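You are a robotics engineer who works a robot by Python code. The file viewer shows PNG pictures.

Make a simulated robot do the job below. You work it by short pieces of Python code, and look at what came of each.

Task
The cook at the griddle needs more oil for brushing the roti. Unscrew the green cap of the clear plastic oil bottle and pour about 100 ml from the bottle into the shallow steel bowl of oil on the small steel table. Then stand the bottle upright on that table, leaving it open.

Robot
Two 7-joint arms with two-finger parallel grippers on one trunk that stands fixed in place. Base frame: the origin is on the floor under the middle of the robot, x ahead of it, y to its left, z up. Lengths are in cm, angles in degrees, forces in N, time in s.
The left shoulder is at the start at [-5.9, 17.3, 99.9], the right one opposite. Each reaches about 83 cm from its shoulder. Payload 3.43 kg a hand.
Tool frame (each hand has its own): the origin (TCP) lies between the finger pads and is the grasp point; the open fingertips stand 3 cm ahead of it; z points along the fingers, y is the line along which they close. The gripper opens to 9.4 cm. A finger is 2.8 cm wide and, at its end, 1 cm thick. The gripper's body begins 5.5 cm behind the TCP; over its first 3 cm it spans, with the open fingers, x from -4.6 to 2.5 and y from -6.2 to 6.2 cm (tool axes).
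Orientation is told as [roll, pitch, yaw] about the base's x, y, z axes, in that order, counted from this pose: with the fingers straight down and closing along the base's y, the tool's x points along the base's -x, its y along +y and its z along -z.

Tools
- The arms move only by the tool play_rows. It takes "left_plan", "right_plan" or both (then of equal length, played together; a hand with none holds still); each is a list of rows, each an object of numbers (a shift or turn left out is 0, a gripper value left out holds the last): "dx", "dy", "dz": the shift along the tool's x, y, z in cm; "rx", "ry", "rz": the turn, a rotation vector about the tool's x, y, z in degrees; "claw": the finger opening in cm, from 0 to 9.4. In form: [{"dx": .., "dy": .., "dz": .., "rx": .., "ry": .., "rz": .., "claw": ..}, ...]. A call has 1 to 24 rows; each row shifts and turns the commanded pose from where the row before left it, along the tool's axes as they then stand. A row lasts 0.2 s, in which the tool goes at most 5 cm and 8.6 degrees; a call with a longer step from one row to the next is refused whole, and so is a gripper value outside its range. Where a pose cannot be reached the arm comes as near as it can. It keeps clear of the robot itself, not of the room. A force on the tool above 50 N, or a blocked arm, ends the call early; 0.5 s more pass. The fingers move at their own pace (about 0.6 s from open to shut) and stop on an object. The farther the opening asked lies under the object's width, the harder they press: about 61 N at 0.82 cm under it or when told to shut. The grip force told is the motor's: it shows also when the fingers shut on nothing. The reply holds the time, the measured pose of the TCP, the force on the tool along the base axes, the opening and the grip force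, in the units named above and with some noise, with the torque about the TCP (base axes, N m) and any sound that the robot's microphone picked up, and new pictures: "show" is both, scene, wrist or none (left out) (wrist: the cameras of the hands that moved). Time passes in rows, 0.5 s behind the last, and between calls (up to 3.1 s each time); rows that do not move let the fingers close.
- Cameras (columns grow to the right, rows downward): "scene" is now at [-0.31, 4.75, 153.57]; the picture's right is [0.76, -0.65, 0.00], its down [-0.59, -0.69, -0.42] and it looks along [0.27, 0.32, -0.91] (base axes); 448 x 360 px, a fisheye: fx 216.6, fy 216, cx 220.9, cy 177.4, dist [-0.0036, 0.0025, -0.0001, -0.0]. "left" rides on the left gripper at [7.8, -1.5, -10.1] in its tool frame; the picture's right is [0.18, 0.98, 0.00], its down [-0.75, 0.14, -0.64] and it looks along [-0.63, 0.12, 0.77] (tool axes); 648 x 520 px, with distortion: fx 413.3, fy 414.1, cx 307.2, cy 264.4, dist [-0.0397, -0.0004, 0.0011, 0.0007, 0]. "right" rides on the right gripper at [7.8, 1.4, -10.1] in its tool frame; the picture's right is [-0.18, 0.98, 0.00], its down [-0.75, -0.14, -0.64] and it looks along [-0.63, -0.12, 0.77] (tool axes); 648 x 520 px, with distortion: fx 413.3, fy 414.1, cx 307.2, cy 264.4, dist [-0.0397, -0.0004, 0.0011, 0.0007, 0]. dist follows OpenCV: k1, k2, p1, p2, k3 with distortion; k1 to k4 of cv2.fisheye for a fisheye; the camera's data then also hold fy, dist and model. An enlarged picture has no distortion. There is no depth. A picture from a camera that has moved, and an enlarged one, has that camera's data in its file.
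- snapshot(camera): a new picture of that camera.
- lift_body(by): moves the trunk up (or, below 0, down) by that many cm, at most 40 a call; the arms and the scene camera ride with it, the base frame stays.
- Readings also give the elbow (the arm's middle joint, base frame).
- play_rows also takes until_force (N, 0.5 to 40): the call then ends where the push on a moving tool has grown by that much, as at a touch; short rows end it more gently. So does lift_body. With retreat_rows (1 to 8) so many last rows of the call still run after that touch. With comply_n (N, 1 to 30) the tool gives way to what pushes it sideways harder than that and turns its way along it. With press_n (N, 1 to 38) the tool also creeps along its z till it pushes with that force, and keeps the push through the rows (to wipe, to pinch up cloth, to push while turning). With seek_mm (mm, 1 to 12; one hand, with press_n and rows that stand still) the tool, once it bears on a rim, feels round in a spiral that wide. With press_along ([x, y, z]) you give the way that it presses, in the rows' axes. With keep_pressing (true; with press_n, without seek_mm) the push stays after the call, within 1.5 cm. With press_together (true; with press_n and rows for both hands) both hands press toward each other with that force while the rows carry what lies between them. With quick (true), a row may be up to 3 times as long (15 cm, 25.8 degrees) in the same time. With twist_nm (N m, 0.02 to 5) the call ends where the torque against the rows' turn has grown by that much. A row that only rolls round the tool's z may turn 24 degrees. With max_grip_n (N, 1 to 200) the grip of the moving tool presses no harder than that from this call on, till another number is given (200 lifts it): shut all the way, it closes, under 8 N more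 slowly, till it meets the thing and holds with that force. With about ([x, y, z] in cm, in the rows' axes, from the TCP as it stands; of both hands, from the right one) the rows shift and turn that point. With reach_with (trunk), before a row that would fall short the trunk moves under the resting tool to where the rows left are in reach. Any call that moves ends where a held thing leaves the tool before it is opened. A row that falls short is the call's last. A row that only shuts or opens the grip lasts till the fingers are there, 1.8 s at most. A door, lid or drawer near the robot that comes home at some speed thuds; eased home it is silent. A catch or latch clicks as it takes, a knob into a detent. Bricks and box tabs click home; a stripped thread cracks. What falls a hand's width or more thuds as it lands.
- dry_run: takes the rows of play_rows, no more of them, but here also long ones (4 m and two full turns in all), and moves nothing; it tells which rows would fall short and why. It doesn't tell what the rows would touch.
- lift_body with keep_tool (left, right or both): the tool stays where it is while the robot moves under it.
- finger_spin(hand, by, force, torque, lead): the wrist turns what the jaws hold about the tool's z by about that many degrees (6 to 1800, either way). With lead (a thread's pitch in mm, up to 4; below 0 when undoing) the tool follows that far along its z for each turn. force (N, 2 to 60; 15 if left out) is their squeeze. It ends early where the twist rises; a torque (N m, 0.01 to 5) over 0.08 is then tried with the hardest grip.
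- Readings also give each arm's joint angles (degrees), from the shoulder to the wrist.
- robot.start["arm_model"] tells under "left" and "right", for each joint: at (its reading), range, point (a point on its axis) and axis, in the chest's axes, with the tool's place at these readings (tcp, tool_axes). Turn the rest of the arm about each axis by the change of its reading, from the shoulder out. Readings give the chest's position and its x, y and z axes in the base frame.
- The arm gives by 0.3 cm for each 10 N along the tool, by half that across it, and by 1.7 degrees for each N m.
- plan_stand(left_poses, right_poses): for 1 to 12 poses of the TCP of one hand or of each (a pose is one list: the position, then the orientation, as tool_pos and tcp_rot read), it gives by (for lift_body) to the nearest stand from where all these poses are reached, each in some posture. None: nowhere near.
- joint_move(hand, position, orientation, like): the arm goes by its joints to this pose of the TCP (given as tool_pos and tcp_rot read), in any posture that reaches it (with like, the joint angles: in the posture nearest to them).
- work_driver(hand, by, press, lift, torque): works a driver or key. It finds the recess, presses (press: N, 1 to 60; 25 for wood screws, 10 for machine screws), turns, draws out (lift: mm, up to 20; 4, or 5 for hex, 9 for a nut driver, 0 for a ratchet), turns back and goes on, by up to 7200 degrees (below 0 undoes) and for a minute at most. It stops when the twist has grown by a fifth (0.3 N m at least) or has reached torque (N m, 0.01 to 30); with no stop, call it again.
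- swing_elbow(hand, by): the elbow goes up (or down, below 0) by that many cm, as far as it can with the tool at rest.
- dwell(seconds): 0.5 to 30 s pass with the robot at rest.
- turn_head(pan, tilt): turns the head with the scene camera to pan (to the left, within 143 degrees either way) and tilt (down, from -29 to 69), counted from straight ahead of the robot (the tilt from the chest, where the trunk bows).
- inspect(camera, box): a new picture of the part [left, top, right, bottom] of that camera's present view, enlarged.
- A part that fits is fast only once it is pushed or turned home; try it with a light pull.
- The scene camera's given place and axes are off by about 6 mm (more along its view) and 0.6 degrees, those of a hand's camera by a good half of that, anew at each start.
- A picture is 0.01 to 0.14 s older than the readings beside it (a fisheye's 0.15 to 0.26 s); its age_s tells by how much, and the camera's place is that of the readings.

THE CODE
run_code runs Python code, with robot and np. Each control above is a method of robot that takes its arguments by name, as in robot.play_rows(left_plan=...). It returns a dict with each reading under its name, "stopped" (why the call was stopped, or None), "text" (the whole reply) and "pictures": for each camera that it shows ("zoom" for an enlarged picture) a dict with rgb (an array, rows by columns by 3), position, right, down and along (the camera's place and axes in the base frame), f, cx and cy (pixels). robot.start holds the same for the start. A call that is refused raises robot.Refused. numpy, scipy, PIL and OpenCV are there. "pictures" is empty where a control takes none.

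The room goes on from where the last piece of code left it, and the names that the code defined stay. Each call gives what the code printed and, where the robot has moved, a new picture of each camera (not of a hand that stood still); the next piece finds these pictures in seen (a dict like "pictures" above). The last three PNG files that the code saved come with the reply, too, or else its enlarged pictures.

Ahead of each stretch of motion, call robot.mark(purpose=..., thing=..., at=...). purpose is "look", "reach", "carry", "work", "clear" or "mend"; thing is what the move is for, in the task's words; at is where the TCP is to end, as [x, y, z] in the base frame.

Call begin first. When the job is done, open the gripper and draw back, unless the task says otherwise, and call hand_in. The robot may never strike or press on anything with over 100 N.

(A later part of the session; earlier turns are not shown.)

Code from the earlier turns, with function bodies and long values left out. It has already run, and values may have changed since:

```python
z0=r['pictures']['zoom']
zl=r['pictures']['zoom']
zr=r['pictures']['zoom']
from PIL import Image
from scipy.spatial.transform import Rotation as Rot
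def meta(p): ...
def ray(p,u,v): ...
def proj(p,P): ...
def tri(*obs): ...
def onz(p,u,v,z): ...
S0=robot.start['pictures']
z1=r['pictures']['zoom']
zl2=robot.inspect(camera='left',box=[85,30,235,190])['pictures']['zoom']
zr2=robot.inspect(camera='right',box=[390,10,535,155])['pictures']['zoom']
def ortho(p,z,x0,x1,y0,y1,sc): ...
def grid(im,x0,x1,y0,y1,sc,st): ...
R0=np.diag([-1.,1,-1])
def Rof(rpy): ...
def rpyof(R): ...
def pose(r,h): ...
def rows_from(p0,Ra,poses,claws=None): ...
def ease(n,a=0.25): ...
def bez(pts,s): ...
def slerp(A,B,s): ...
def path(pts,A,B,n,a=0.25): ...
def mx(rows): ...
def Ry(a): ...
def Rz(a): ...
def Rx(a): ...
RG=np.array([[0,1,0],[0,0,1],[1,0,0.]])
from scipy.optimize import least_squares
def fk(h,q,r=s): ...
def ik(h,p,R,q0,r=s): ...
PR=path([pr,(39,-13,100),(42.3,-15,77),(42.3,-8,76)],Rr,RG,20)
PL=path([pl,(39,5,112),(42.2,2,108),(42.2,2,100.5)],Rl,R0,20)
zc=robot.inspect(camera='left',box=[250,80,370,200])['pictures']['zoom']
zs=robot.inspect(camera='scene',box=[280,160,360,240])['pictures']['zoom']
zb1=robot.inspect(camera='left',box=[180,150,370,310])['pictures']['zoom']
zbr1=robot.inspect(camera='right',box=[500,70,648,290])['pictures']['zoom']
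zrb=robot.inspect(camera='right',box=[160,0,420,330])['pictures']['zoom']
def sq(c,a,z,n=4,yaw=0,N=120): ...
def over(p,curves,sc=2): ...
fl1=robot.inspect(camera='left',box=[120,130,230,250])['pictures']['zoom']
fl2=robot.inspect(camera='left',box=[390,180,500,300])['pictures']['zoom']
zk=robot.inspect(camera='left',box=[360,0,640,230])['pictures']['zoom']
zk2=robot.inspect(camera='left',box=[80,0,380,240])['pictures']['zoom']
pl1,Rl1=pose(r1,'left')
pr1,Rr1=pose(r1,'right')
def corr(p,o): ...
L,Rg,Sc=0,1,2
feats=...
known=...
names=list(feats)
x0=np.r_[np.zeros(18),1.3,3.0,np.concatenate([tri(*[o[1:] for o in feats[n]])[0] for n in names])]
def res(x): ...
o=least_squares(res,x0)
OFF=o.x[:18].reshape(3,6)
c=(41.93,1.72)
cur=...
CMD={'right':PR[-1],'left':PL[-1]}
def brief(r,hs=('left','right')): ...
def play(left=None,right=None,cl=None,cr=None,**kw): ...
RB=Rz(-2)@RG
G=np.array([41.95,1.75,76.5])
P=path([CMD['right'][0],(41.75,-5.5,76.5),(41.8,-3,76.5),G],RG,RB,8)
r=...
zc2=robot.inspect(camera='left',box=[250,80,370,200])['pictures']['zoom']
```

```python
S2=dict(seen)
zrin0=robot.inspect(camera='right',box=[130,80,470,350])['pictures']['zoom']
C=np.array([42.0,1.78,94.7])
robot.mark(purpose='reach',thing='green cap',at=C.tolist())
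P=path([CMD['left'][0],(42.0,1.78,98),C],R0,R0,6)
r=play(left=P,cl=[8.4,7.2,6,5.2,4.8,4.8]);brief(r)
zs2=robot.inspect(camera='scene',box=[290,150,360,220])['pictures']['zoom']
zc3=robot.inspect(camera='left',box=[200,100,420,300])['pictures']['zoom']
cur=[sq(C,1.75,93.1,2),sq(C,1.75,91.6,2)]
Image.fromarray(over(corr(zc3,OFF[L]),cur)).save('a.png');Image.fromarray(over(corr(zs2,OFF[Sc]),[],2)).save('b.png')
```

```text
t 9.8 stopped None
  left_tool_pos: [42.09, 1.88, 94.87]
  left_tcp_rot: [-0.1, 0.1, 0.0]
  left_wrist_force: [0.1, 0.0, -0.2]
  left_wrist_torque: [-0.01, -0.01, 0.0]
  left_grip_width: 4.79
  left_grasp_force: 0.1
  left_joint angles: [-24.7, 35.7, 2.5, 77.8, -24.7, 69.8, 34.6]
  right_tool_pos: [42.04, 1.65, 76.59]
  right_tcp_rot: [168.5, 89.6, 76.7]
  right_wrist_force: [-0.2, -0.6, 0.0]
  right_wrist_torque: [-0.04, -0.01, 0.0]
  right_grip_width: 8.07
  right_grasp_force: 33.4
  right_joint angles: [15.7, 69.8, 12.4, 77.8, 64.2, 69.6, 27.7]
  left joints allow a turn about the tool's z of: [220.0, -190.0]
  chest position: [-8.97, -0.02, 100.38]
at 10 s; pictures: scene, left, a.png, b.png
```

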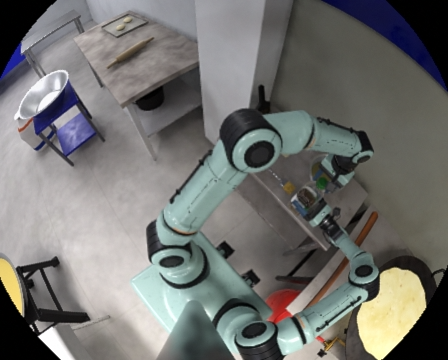

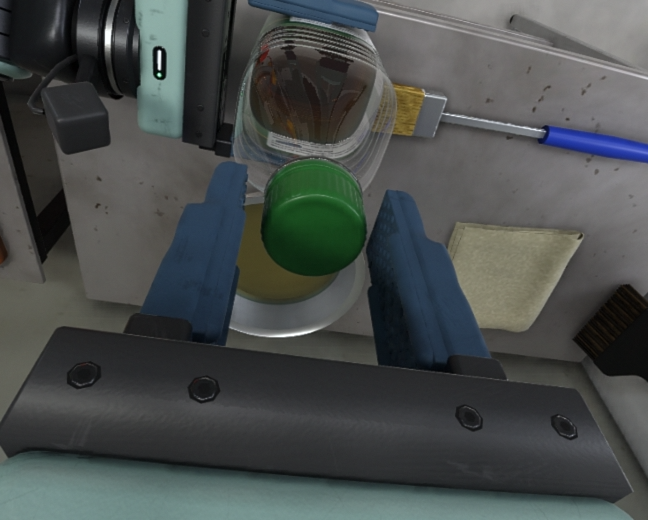

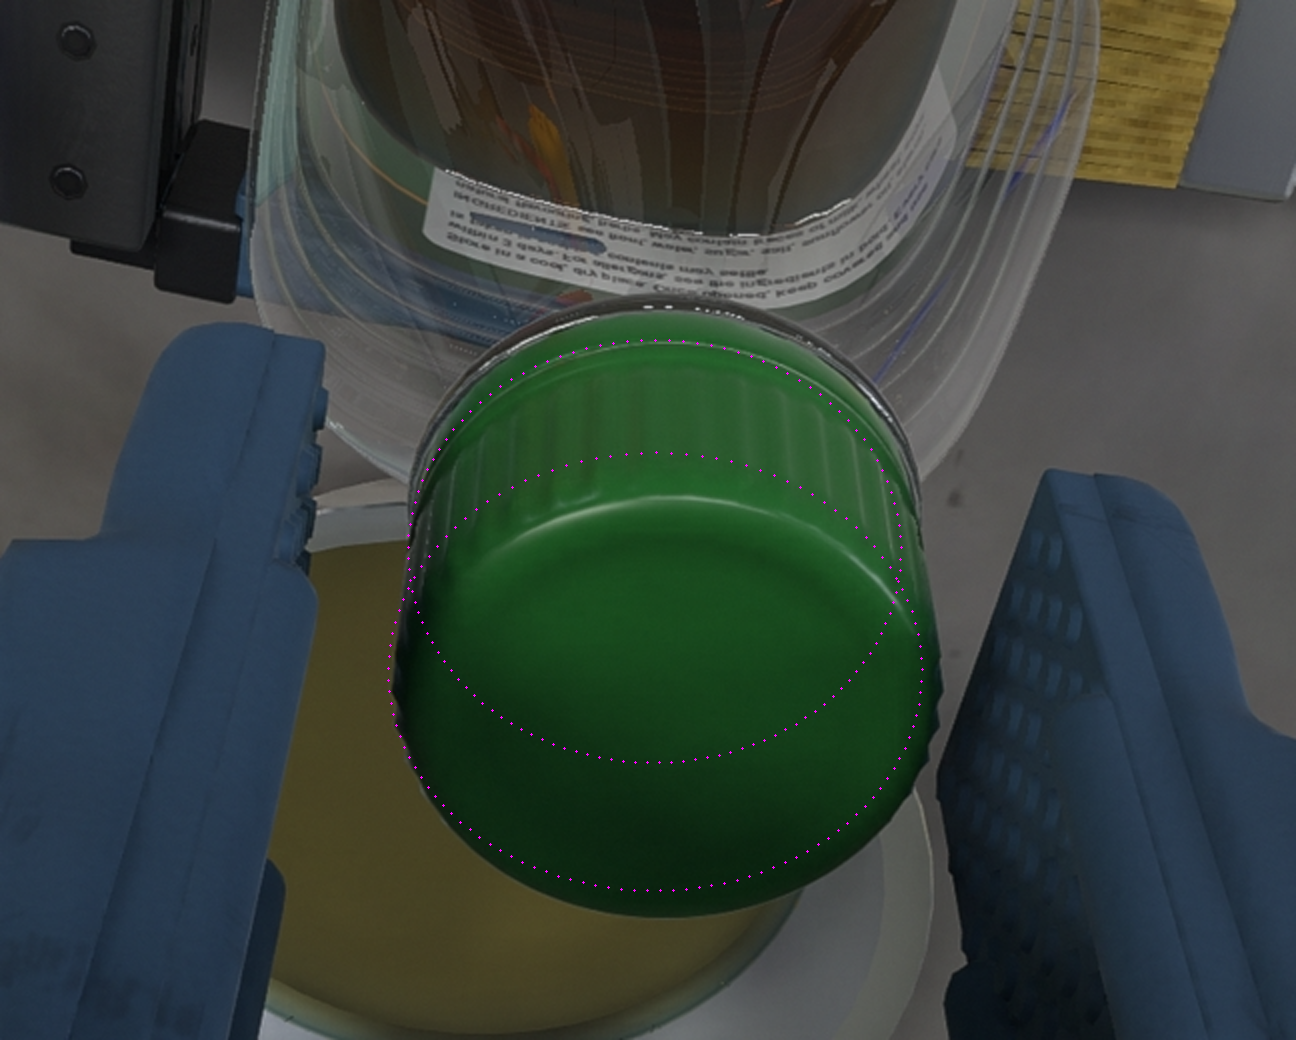

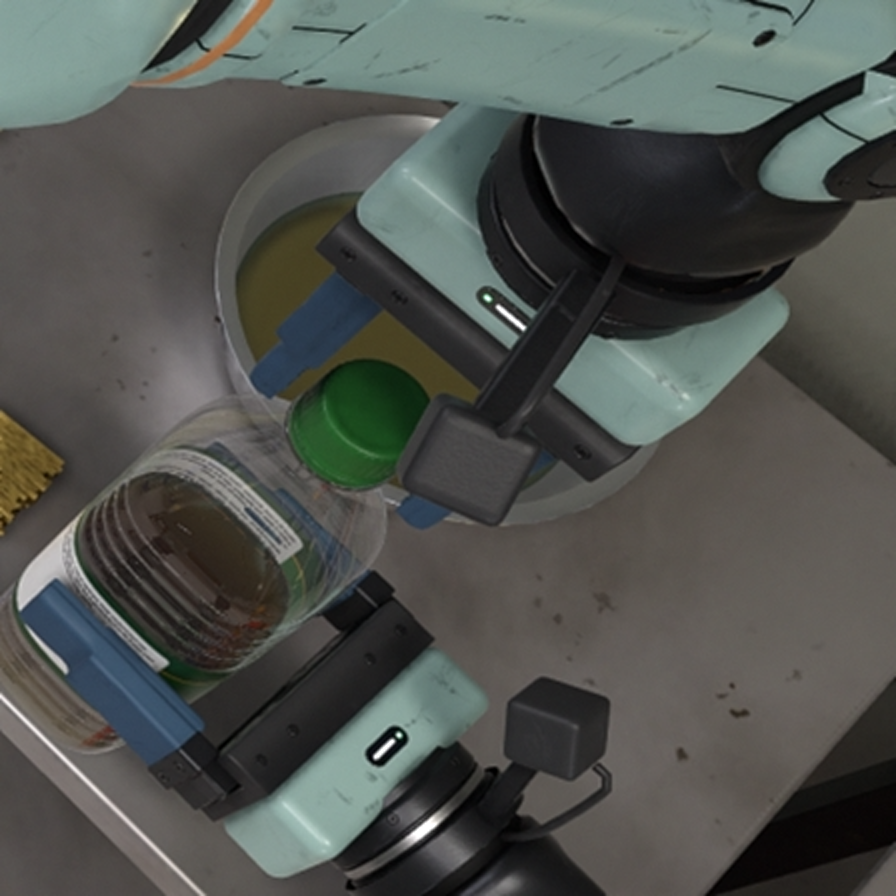

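```python
robot.mark(purpose='work',thing='green cap',at=[42.0,1.8,95.5])
r=robot.finger_spin(hand='left',by=-900,force=35,torque=2.0,lead=-3)
print(r['text'])
zs3=robot.inspect(camera='scene',box=[290,150,360,220])['pictures']['zoom']
Image.fromarray(over(zs3,[],2)).save('b.png')
```

```text
t: 25.6
left_tool_pos: [41.88, 1.61, 95.49]
left_tcp_rot: [0.1, 0.1, 169.6]
left_wrist_force: [-0.3, -0.6, -0.3]
left_wrist_torque: [-0.02, -0.03, 0.01]
left_grip_width: 3.51
left_grasp_force: 35.4
left_joint angles: [-62.0, 51.6, -66.2, 77.6, 26.4, 70.9, 170.1]
left_elbow: [12.68, 3.83, 122.7]
right_tool_pos: [42.0, 1.64, 76.59]
right_tcp_rot: [158.1, 89.9, 66.2]
right_wrist_force: [0.1, -0.5, 0.4]
right_wrist_torque: [-0.08, 0.0, 0.01]
right_grip_width: 8.07
right_grasp_force: 34.1
right_joint angles: [15.7, 69.7, 12.3, 78.0, 64.2, 69.5, 27.7]
right_elbow: [25.11, -27.49, 100.05]
trunk travel left (down, up): [-27.7, 5.9]
chest position: [-8.96, -0.02, 100.4]
chest axes: [[0.9893, 0.0, -0.146], [0.0, 1.0, 0.0], [0.146, 0.0, 0.9893]]
head pan, tilt: [49.3, 65.3]
fingers rolled: -350.0
strokes: 3
stopped: it has come off its thread and is still held
at 26 s; pictures: scene, right, left, b.png
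```

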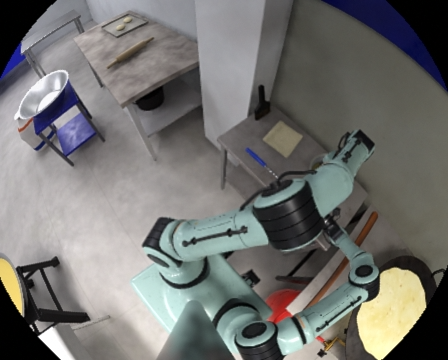

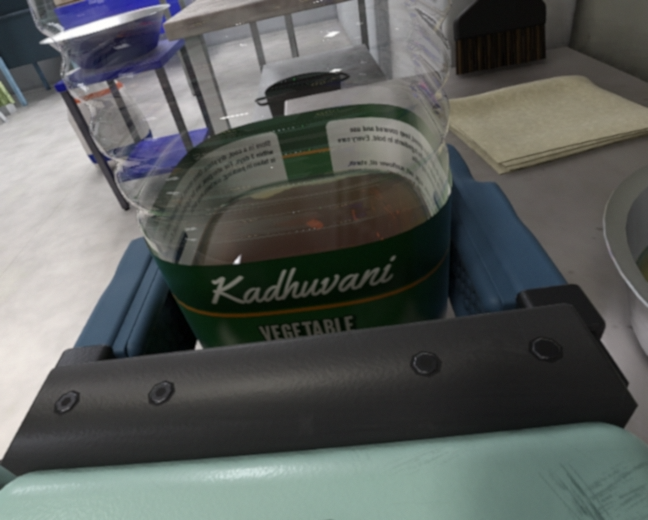

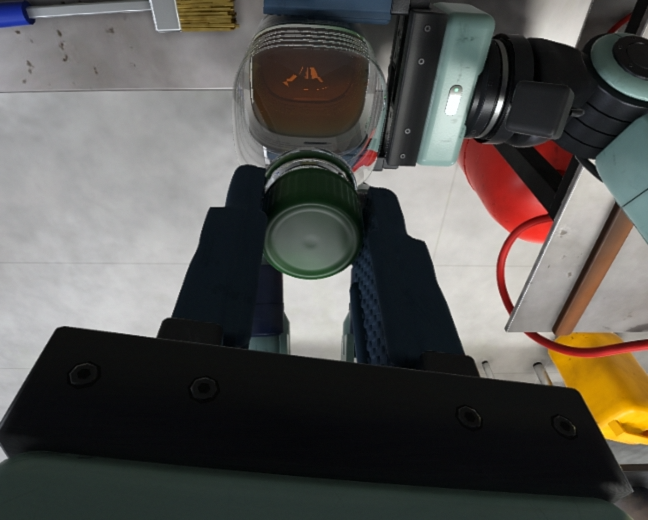

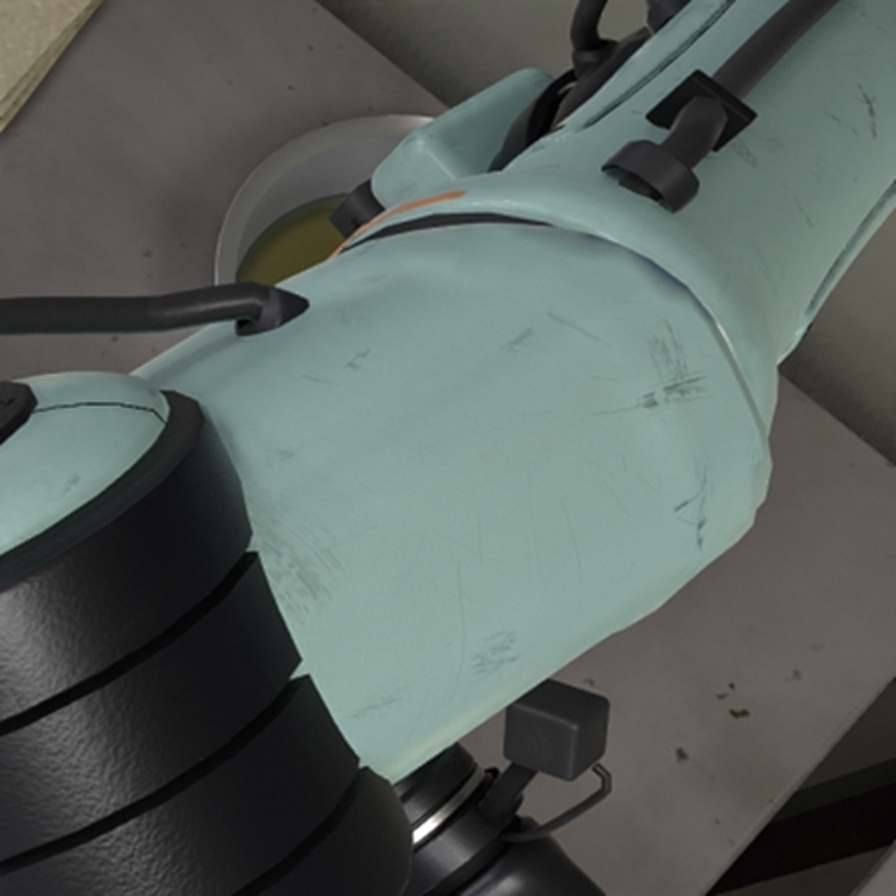

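```python
CMD['left']=pose(r,'left');p0,Ra=CMD['left']
robot.mark(purpose='carry',thing='green cap',at=[52.5,17,69.4])
P=[(p0+[0,0,3.2*k/3],Ra) for k in (1,2,3)]
r=play(left=P,until_force=6);brief(r)
p0,Ra=CMD['left']
ss=ease(24,.15)
PC=[(bez([p0,p0+[2,5,3],(52.5,19,103),(52.5,17,90),(52.5,17,71.5)],t),Rz(169.6*(1-t))@R0) for t in ss]
rows=rows_from(p0,Ra,PC);print(mx(rows),robot.dry_run(left_plan=rows)['text'])
for p,R in PC[::2]:
    cam=p+R@[7.8,-1.5,-10.1];print(p.round(1),cam.round(1),np.linalg.norm(cam[:2]-[42,1.7]).round(1))
```

```text
t 27.4 stopped None
  left_tool_pos: [41.95, 1.8, 98.65]
  left_tcp_rot: [0.1, 0.1, 169.6]
  left_wrist_force: [-0.5, 0.0, -0.1]
  left_wrist_torque: [-0.01, 0.0, -0.02]
  left_grip_width: 3.53
  left_grasp_force: 59.4
  left_joint angles: [-64.0, 52.5, -72.0, 74.0, 29.2, 77.1, 168.7]
  right_tool_pos: [42.0, 1.64, 76.59]
  right_tcp_rot: [157.8, 90.0, 65.8]
  right_wrist_force: [0.5, -0.8, -0.2]
  right_wrist_torque: [-0.04, 0.01, 0.03]
  right_grip_width: 8.07
  right_grasp_force: 33.4
  right_joint angles: [15.7, 69.8, 12.3, 77.9, 64.2, 69.5, 27.6]
  left joints allow a turn about the tool's z of: [360.0, -20.0]
  chest position: [-8.76, 0.03, 100.43]
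(np.float64(3.218326016879478), np.float64(8.295652173913066)) every row is in reach
[41.9  1.7 98.8] [ 49.9   1.7 108.9] 7.9
[42.5  3.  99.4] [ 50.3   1.6 109.5] 8.3
[ 43.9   5.5 100.1] [ 51.    2.  110.2] 9.0
[ 45.6   8.3 100.3] [ 51.4   2.9 110.4] 9.5
[47.3 11.  99.8] [ 51.4   4.1 109.9] 9.7
[49.  13.2 98.3] [ 50.9   5.5 108.4] 9.7
[50.3 15.  95.8] [ 50.    7.1 105.9] 9.6
[51.4 16.2 92.3] [ 48.7   8.7 102.4] 9.7
[52.  16.9 87.8] [47.4 10.4 97.9] 10.2
[52.4 17.1 82.2] [46.1 12.2 92.3] 11.3
[52.5 17.  75.9] [45.1 14.2 86. ] 12.8
[52.5 17.  72. ] [44.7 15.3 82.1] 13.9
at 27 s; pictures: scene, left
```

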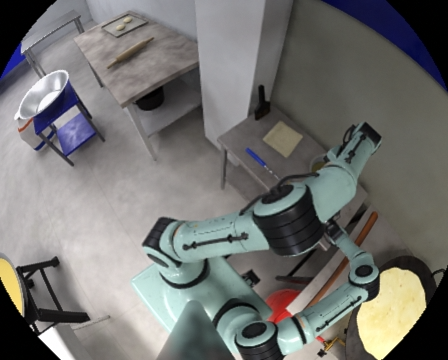

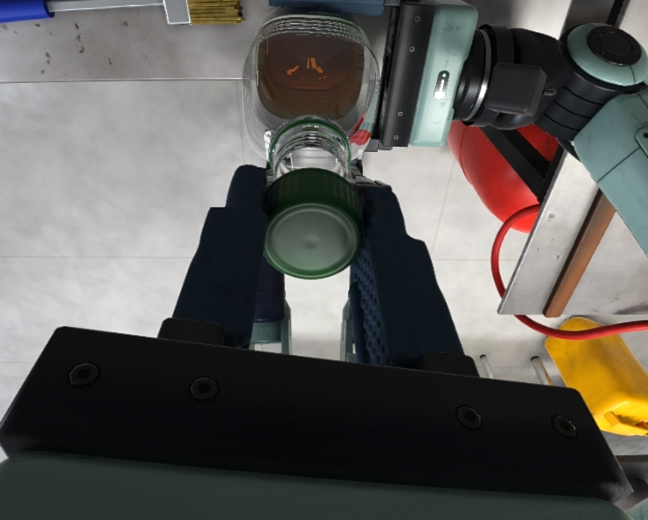

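```python
zneck=robot.inspect(camera='left',box=[220,10,400,200])['pictures']['zoom']
r=play(left=PC);print(r['text'])
zs4=robot.inspect(camera='scene',box=[270,140,355,225])['pictures']['zoom']
zl4=robot.inspect(camera='left',box=[200,100,420,300])['pictures']['zoom']
Image.fromarray(over(zs4,[],2)).save('b.png');Image.fromarray(np.hstack([zneck['rgb'],zl4['rgb']])).save('a.png')
```

```text
t: 32.6
left_tool_pos: [52.67, 17.11, 71.56]
left_tcp_rot: [0.0, 0.0, 0.2]
left_wrist_force: [-0.3, 0.2, 0.7]
left_wrist_torque: [0.02, 0.01, 0.0]
left_grip_width: 3.53
left_grasp_force: 59.5
left_joint angles: [-11.5, 67.5, -27.8, 51.0, 6.6, 55.9, -2.6]
left_elbow: [26.26, 16.23, 106.01]
right_tool_pos: [42.0, 1.64, 76.59]
right_tcp_rot: [158.6, 89.7, 66.7]
right_wrist_force: [0.1, -0.1, -0.4]
right_wrist_torque: [-0.08, 0.02, -0.03]
right_grip_width: 8.07
right_grasp_force: 34.3
right_joint angles: [15.7, 69.8, 12.3, 78.0, 64.2, 69.5, 27.6]
right_elbow: [25.12, -27.61, 100.08]
left joints allow a turn about the tool's z of: [190.0, -190.0]
trunk travel left (down, up): [-27.7, 5.9]
chest position: [-8.75, 0.03, 100.45]
chest axes: [[0.9893, 0.0, -0.1456], [0.0, 1.0, 0.0], [0.1456, 0.0, 0.9893]]
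head pan, tilt: [49.3, 65.3]
at 33 s; pictures: scene, left, b.png, a.png
```

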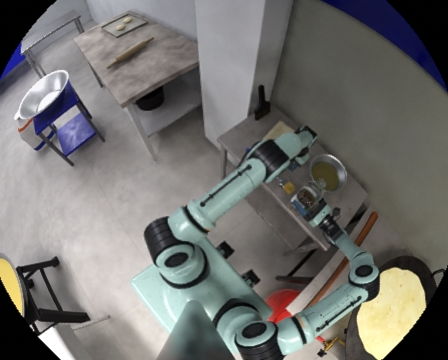

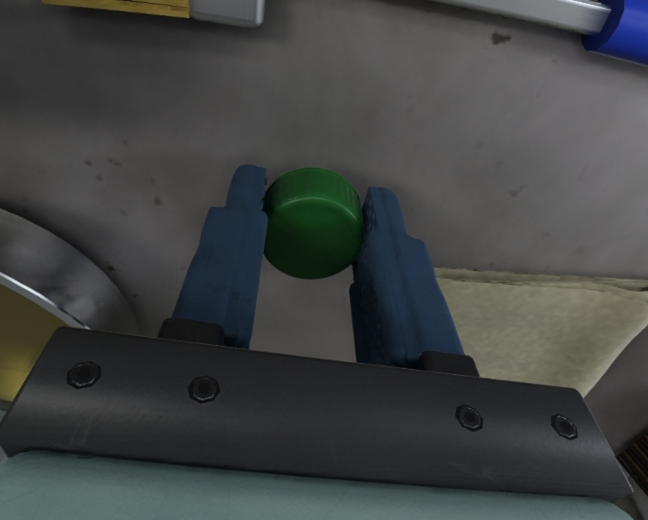

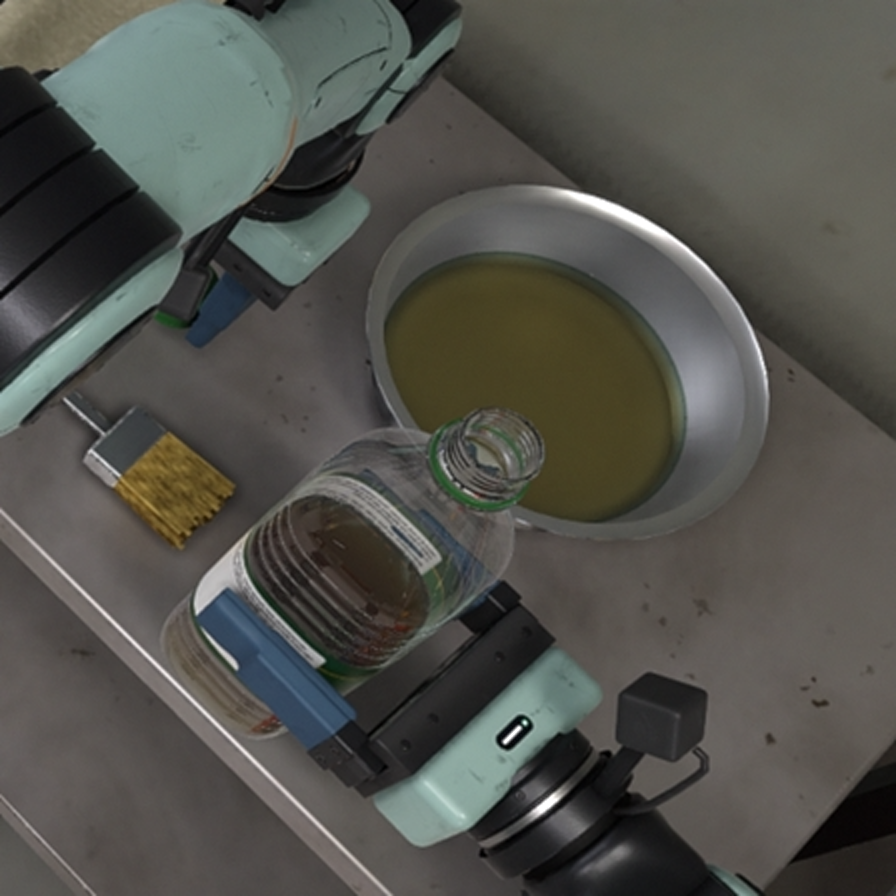

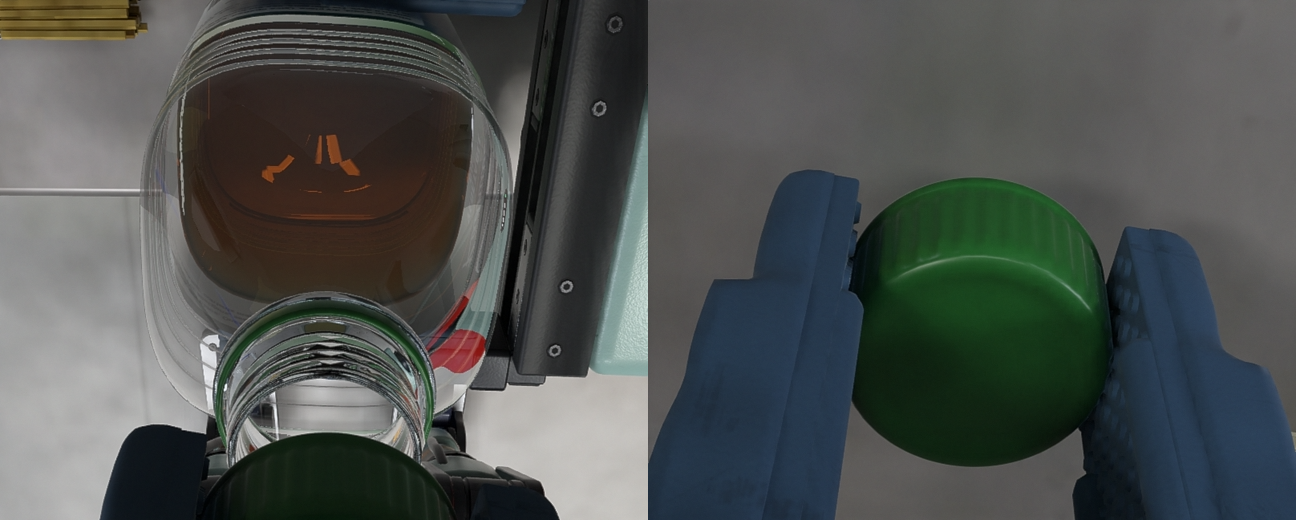

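```python
zsB0=robot.inspect(camera='scene',box=[296,140,362,206])['pictures']['zoom']
p0,Ra=CMD['left']
zsq=np.cumsum([.5,.5,.4,.3]+[.2]*10)
r=play(left=[(p0-[0,0,d],Ra) for d in zsq],until_force=3);brief(r,['left'])
# candidate rest pose of the left hand: where the bowl would lie in its picture
def campose(h,p,R):
    pp,RR=pose(robot.start,h);c=corr(S0[h],OFF[0 if h=='left' else 1]);q=dict(c);M=R@RR.T
    q['position']=p+M@(c['position']-pp)
    for k in ('right','down','along'): q[k]=M@c[k]
    return q
for W,yaw,t in [((53,19,88),-58,18),((54,20,86),-62,22),((52.5,18,90),-55,12)]:
    RW=Rz(yaw)@Ry(-t)@R0;q=campose('left',np.array(W,float),RW)
    uv=proj(q,sq((64,1.6),10,70.7,2));print(q['position'].round(1),uv.min(0).round(),uv.max(0).round(),proj(q,[[61,1.7,78],[64,1.6,67.5],[52,1.7,76]]).round().tolist())
```

```text
t 35.2 stopped stopped in row 11 (left hand): the force on the tool changed by as much as was asked; the commanded pose now lies on the row's line, as far along as the tool got
  left_tool_pos: [52.48, 17.13, 69.06]
  left_tcp_rot: [0.0, 0.1, 0.2]
  left_wrist_force: [-0.3, -0.5, 0.5]
  left_wrist_torque: [0.0, 0.0, 0.0]
  left_grip_width: 3.53
  left_grasp_force: 59.9
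  left_joint angles: [-10.1, 70.6, -27.3, 49.1, 6.7, 54.5, -2.5]
  left joints allow a turn about the tool's z of: [190.0, -190.0]
  chest position: [-8.76, 0.03, 100.44]
  stopped in row 11 (left hand): the force on the tool changed by as much as was asked; the commanded pose now lies on the row's line, as far along as the tool got
[45.9 27.2 94.9] [177. 139.] [391. 276.] [[248.0, 276.0], [287.0, 197.0], [151.0, 205.0]]
[47.3 29.1 92.2] [175. 144.] [395. 272.] [[247.0, 282.0], [288.0, 195.0], [144.0, 218.0]]
[45.4 25.2 98. ] [177. 146.] [385. 290.] [[248.0, 278.0], [283.0, 209.0], [157.0, 203.0]]
at 35 s; pictures: scene, left, 044_zoom.png
```

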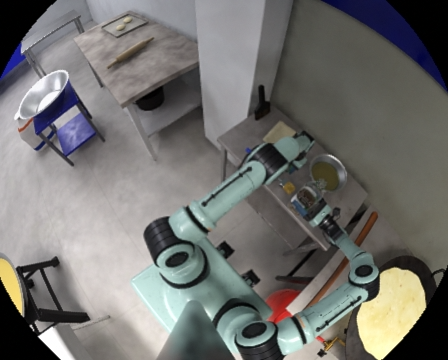

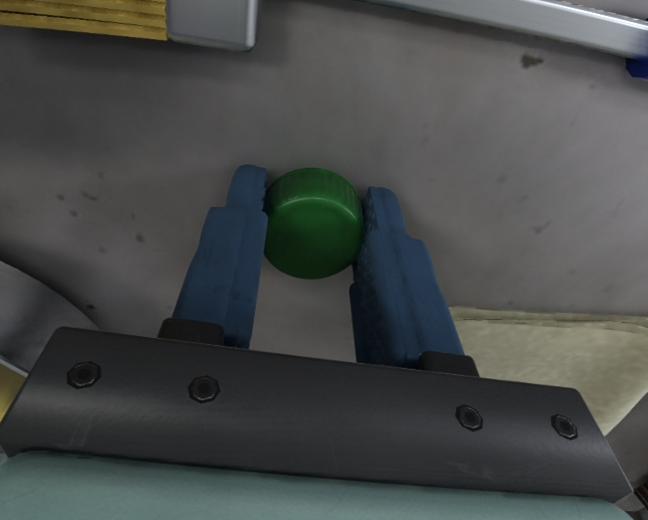

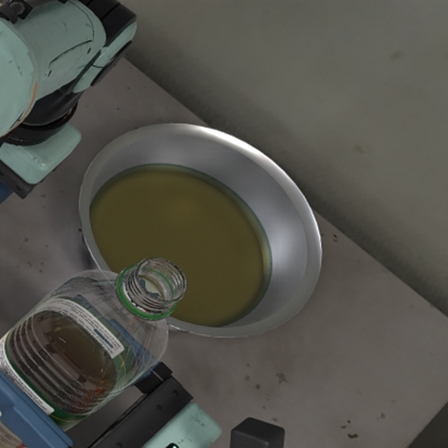

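```python
W=np.array([56,19,87.]);RW=Rz(-73)@Ry(-21)@R0
q=campose('left',W,RW);uv=proj(q,sq((64,1.6),10,70.7,2));print(q['position'].round(1),uv.min(0).round(),uv.max(0).round(),proj(q,[[61,1.7,78],[64,1.6,67.5]]).round().tolist())
p0,Ra=CMD['left']
P=[(p0,Ra),(p0,Ra),(p0+[0,0,.8],Ra),(p0+[0,0,2.6],Ra)]
v=np.array([.7,1,1,1,1,1,1,1,1,.6,.3]);ts=np.cumsum(v)/v.sum()
P+=[(bez([p0+[0,0,2.6],p0+[0,0,12],W],t),slerp(Ra,RW,t)) for t in ts]
cl=[5.5,5.5,5.5,6.5,8,9.4]+[None]*9
rows=rows_from(p0,Ra,P,cl);print(mx(rows),robot.dry_run(left_plan=rows)['text'])
robot.mark(purpose='clear',thing='green cap',at=W.tolist())
r=play(left=P,cl=cl);print(r['text'])
```

```text
[51.2 29.1 93.3] [203. 124.] [428. 264.] [[276.0, 271.0], [316.0, 183.0]]
(np.float64(1.8711104948798096), np.float64(7.892681662793444)) every row is in reach
t: 39.0
left_tool_pos: [56.08, 19.04, 87.1]
left_tcp_rot: [0.1, -21.0, -73.4]
left_wrist_force: [-0.5, 0.2, -0.3]
left_wrist_torque: [0.02, 0.01, -0.01]
left_grip_width: 9.39
left_grasp_force: 0.2
left_joint angles: [3.0, 55.1, -0.1, 39.0, 1.6, 72.2, -80.6]
left_elbow: [24.05, 24.25, 109.78]
right_tool_pos: [42.0, 1.64, 76.59]
right_tcp_rot: [158.8, 89.8, 66.9]
right_wrist_force: [0.9, -0.5, -0.3]
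right_wrist_torque: [-0.1, 0.02, 0.02]
right_grip_width: 8.07
right_grasp_force: 33.3
right_joint angles: [15.7, 69.8, 12.3, 77.9, 64.2, 69.5, 27.6]
right_elbow: [25.12, -27.61, 100.08]
left joints allow a turn about the tool's z of: [100.0, -260.0]
trunk travel left (down, up): [-27.7, 5.8]
chest position: [-8.76, 0.03, 100.45]
chest axes: [[0.9894, 0.0, -0.1456], [0.0, 1.0, 0.0], [0.1456, 0.0, 0.9894]]
head pan, tilt: [49.3, 65.3]
at 39 s; pictures: scene, left
```

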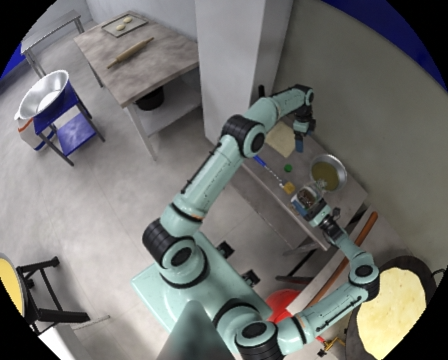

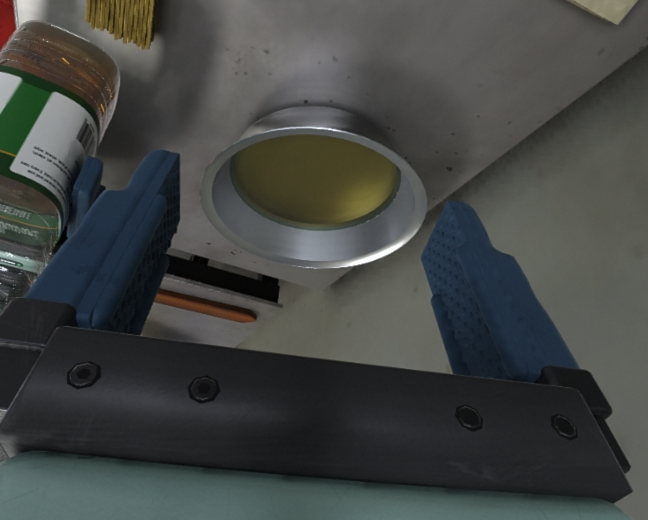

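```python
BOX=[195,100,435,280]
zB0=robot.inspect(camera='left',box=BOX)['pictures']['zoom']
zB0b=robot.inspect(camera='left',box=[255,185,363,272])['pictures']['zoom']
zsB0=robot.inspect(camera='scene',box=[296,140,362,206])['pictures']['zoom']
print(meta(zB0),meta(zB0b),meta(zsB0))
Image.fromarray(over(zB0,[],2)).save('a.png');Image.fromarray(over(zB0b,[],2)).save('b.png');Image.fromarray(over(zrin0,[],2)).save('c.png')
```

```text
{'position': array([51.61, 28.98, 93.84]), 'right': array([ 0.8921,  0.4469, -0.0656]), 'down': array([ 0.2707, -0.4125,  0.8698]), 'along': array([ 0.3617, -0.7938, -0.489 ]), 'f': 1104.1, 'cx': 303.0, 'cy': 460.6, 'age_s': 0.044, 'rgb': (520, 648, 3)} {'position': array([51.61, 28.98, 93.84]), 'right': array([ 0.8921,  0.4469, -0.0656]), 'down': array([ 0.2707, -0.4125,  0.8698]), 'along': array([ 0.3617, -0.7938, -0.489 ]), 'f': 2467.6, 'cx': 313.3, 'cy': 474.6, 'age_s': 0.044, 'rgb': (520, 648, 3)} {'position': array([ -0.31,   4.75, 153.66]), 'right': array([ 0.758 , -0.6523,  0.    ]), 'down': array([-0.5928, -0.6888, -0.4173]), 'along': array([ 0.2722,  0.3163, -0.9088]), 'f': 1087.3, 'cx': -393.2, 'cy': 250.4, 'age_s': 0.242, 'rgb': (448, 448, 3)}
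at 39 s; pictures: a.png, b.png, c.png
```

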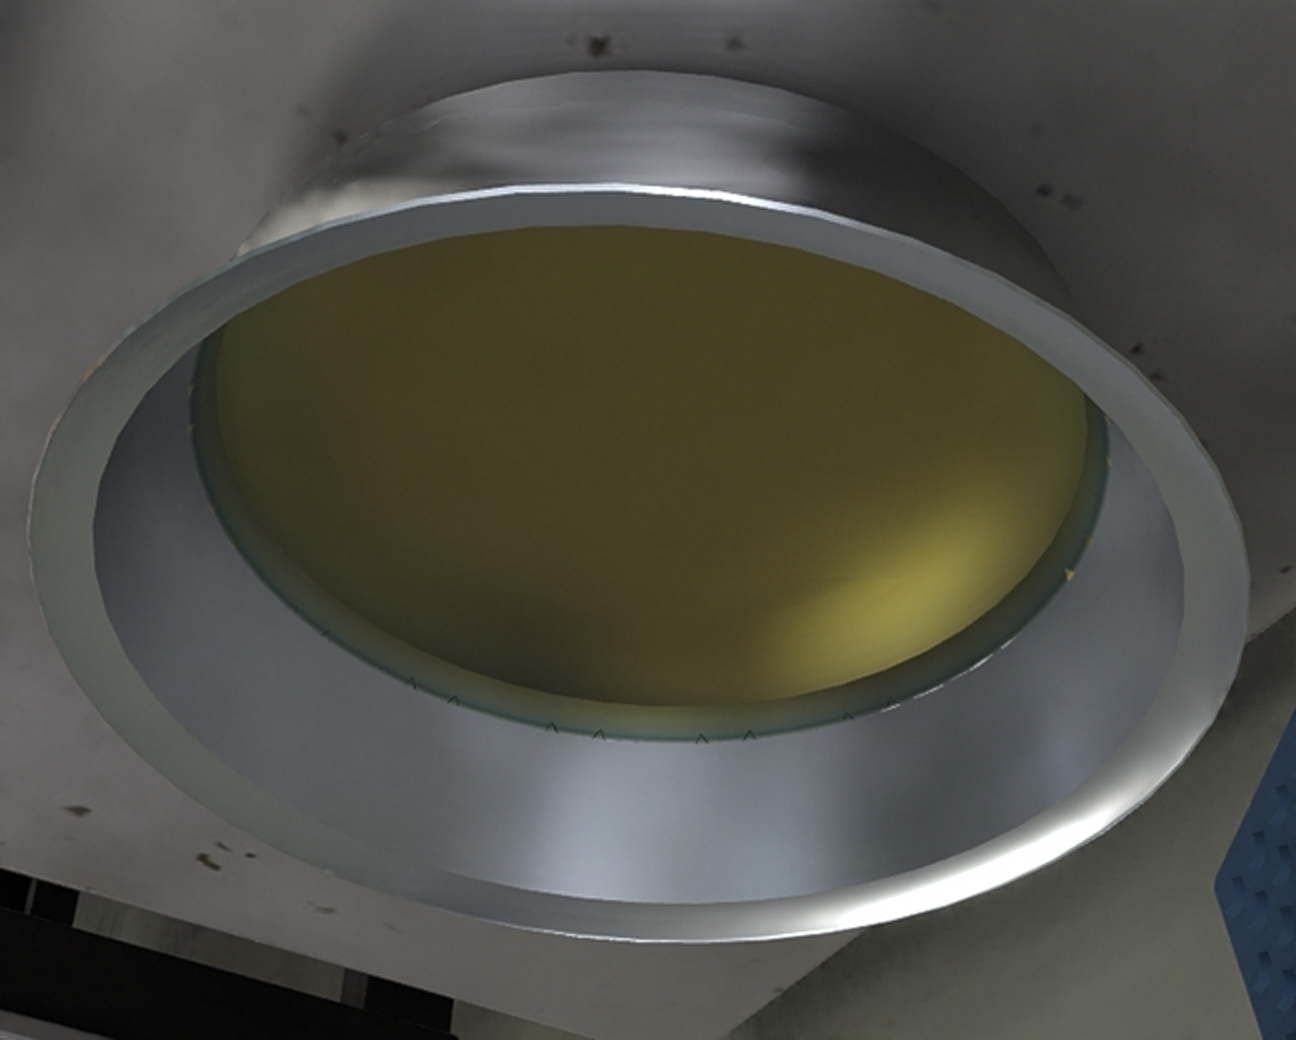

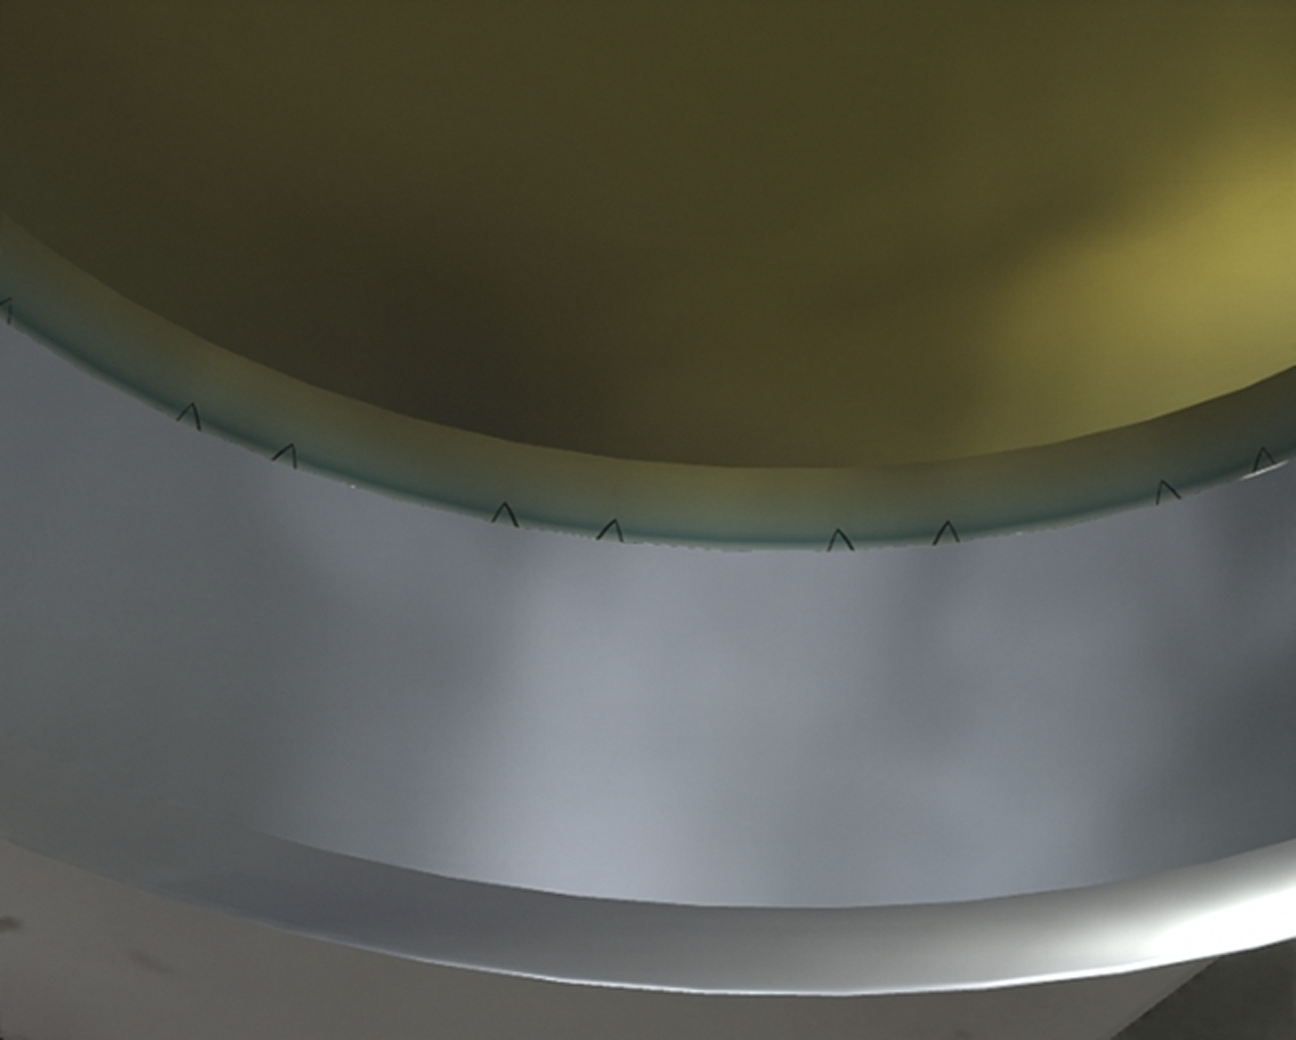

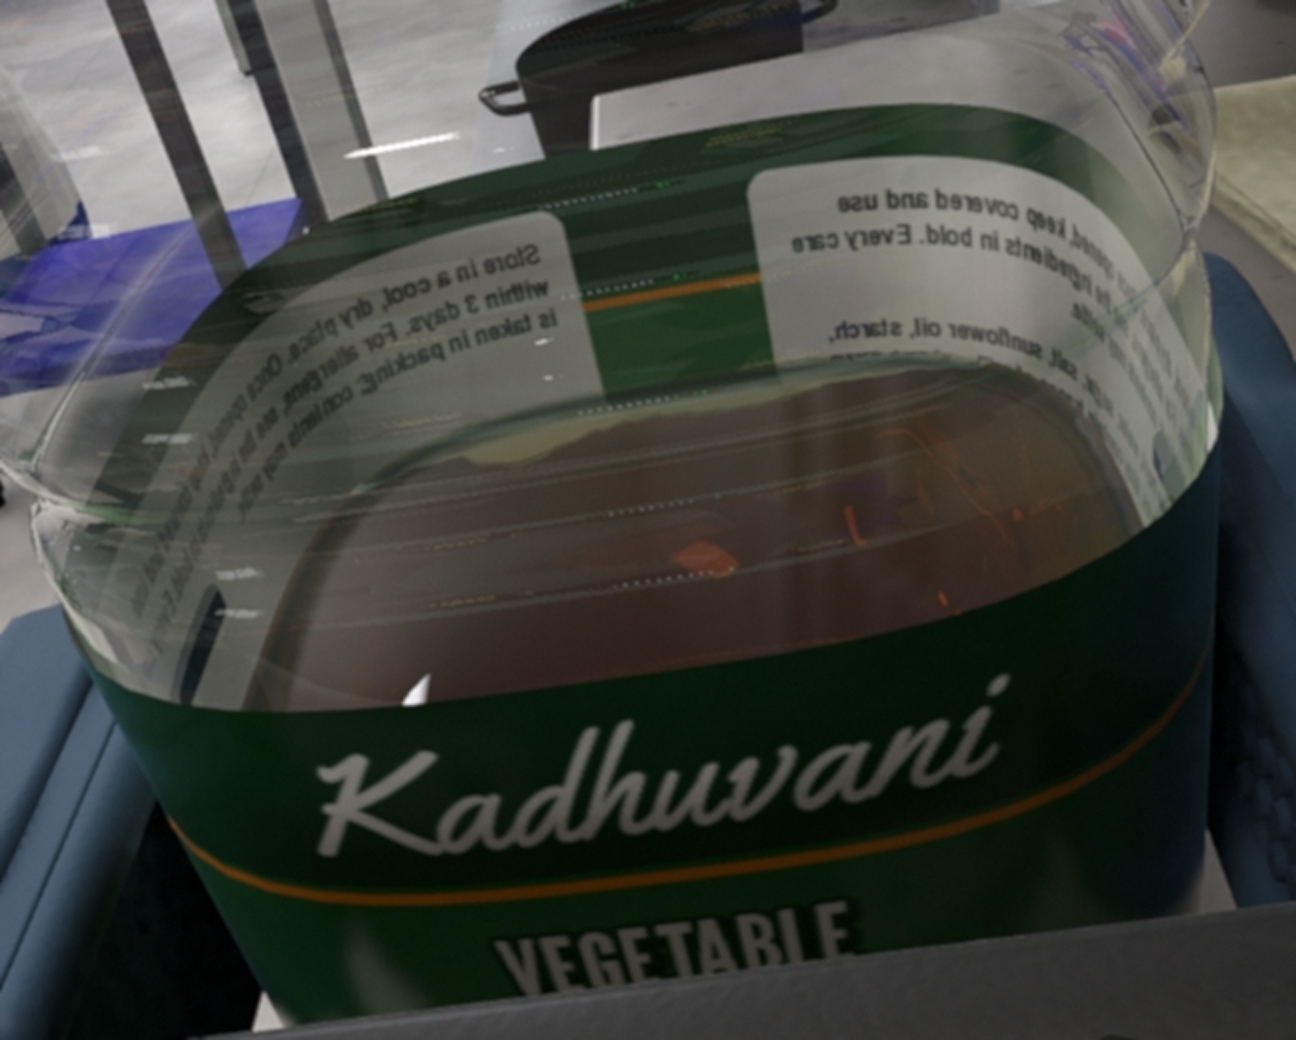

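```python
def hit(p,u,v,z):
    o,d=ray(p,u,v);return o+d*(z-o[2])/d[2]
cB=corr(zB0,OFF[L]);cb1=corr(zb1,OFF[L]);cz1=corr(z1,OFF[Sc]);cbr=corr(zbr1,OFF[Rg])
h2=lambda a,k=2:[((u+.5)/k-.5,(v+.5)/k-.5) for u,v in a]
circ={
'out':[(cB,h2([(28,530),(600,187),(1249,590),(680,942),(1100,837),(150,316),(1070,318),(400,895),(100,700)])),(cb1,[(46,252),(596,280),(335,491),(150,436),(500,437)]),(cz1,h2([(730,150),(1134,490),(463,390),(880,742)],3)),(cbr,[(970-648,180),(1296-648,388)])],
'in':[(cB,h2([(93,530),(610,226),(1185,595),(670,904),(200,343),(1085,393),(1075,797),(480,885)])),(cb1,[(76,250),(568,275),(335,470)]),(cbr,[(1008-648,188)])],
'oil':[(cB,h2([(190,425),(326,637),(455,703),(600,738),(702,742),(850,720),(1000,648),(1072,578),(1110,460)])),(cb1,[(122,215),(535,235),(325,398),(229,376),(156,312),(427,379)]),(cbr,[(1152-648,189),(1256-648,170)])],
'foot':[(cB,h2([(630,70),(450,98),(850,109),(1000,206)]))]}
def rs(x):
    e=[]
    for i,k in enumerate(circ):
        z,rr=x[2+2*i:4+2*i]
        for p,pts in circ[k]:
            for u,v in pts: e.append((np.linalg.norm(hit(p,u,v,z)[:2]-x[:2])-rr)*(3 if p is cB else 1))
    e.append((x[8]-65.85)*.3)
    return e
o=least_squares(rs,[64,1.6,70.7,10,70.6,9,67.5,8,65.8,7.5]);BW=o.x;print(BW.round(2),np.std(o.fun))
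cur=[sq(BW[:2],BW[3+2*i],BW[2+2*i],2) for i in range(4)]
Image.fromarray(over(cB,cur)).save('a.png')
# oil level in the bottle
cr=corr(zrin0,OFF[Rg])
def ony(p,u,v,y):
    o,d=ray(p,u,v);return o+d*(y-o[1])/d[1]
print('oil in bottle',ony(cr,345,384/2,5.6),'label top',ony(cr,330,137/2,5.65))
cur=[sq((42,1.75),a,z,n,yaw=-2) for a,z,n in [(4.05,84,3.3),(4.05,85.5,3.3),(3.5,87.5,3),(2.5,89.3,2.5),(1.55,90.5,2),(1.5,93.2,2)]]
Image.fromarray(over(corr(zs4,OFF[Sc]),cur,3)).save('b.png');Image.fromarray(over(corr(zl2,OFF[L]),cur,2)).save('c.png')
```

```text
[63.87  1.85 71.31  9.93 71.04  9.01 67.76  7.94 66.12  7.51] 0.19101766960145317
oil in bottle [42.11149452  5.6        77.13950152] label top [42.27333287  5.65       79.58099692]
at 39 s; pictures: a.png, b.png, c.png
```

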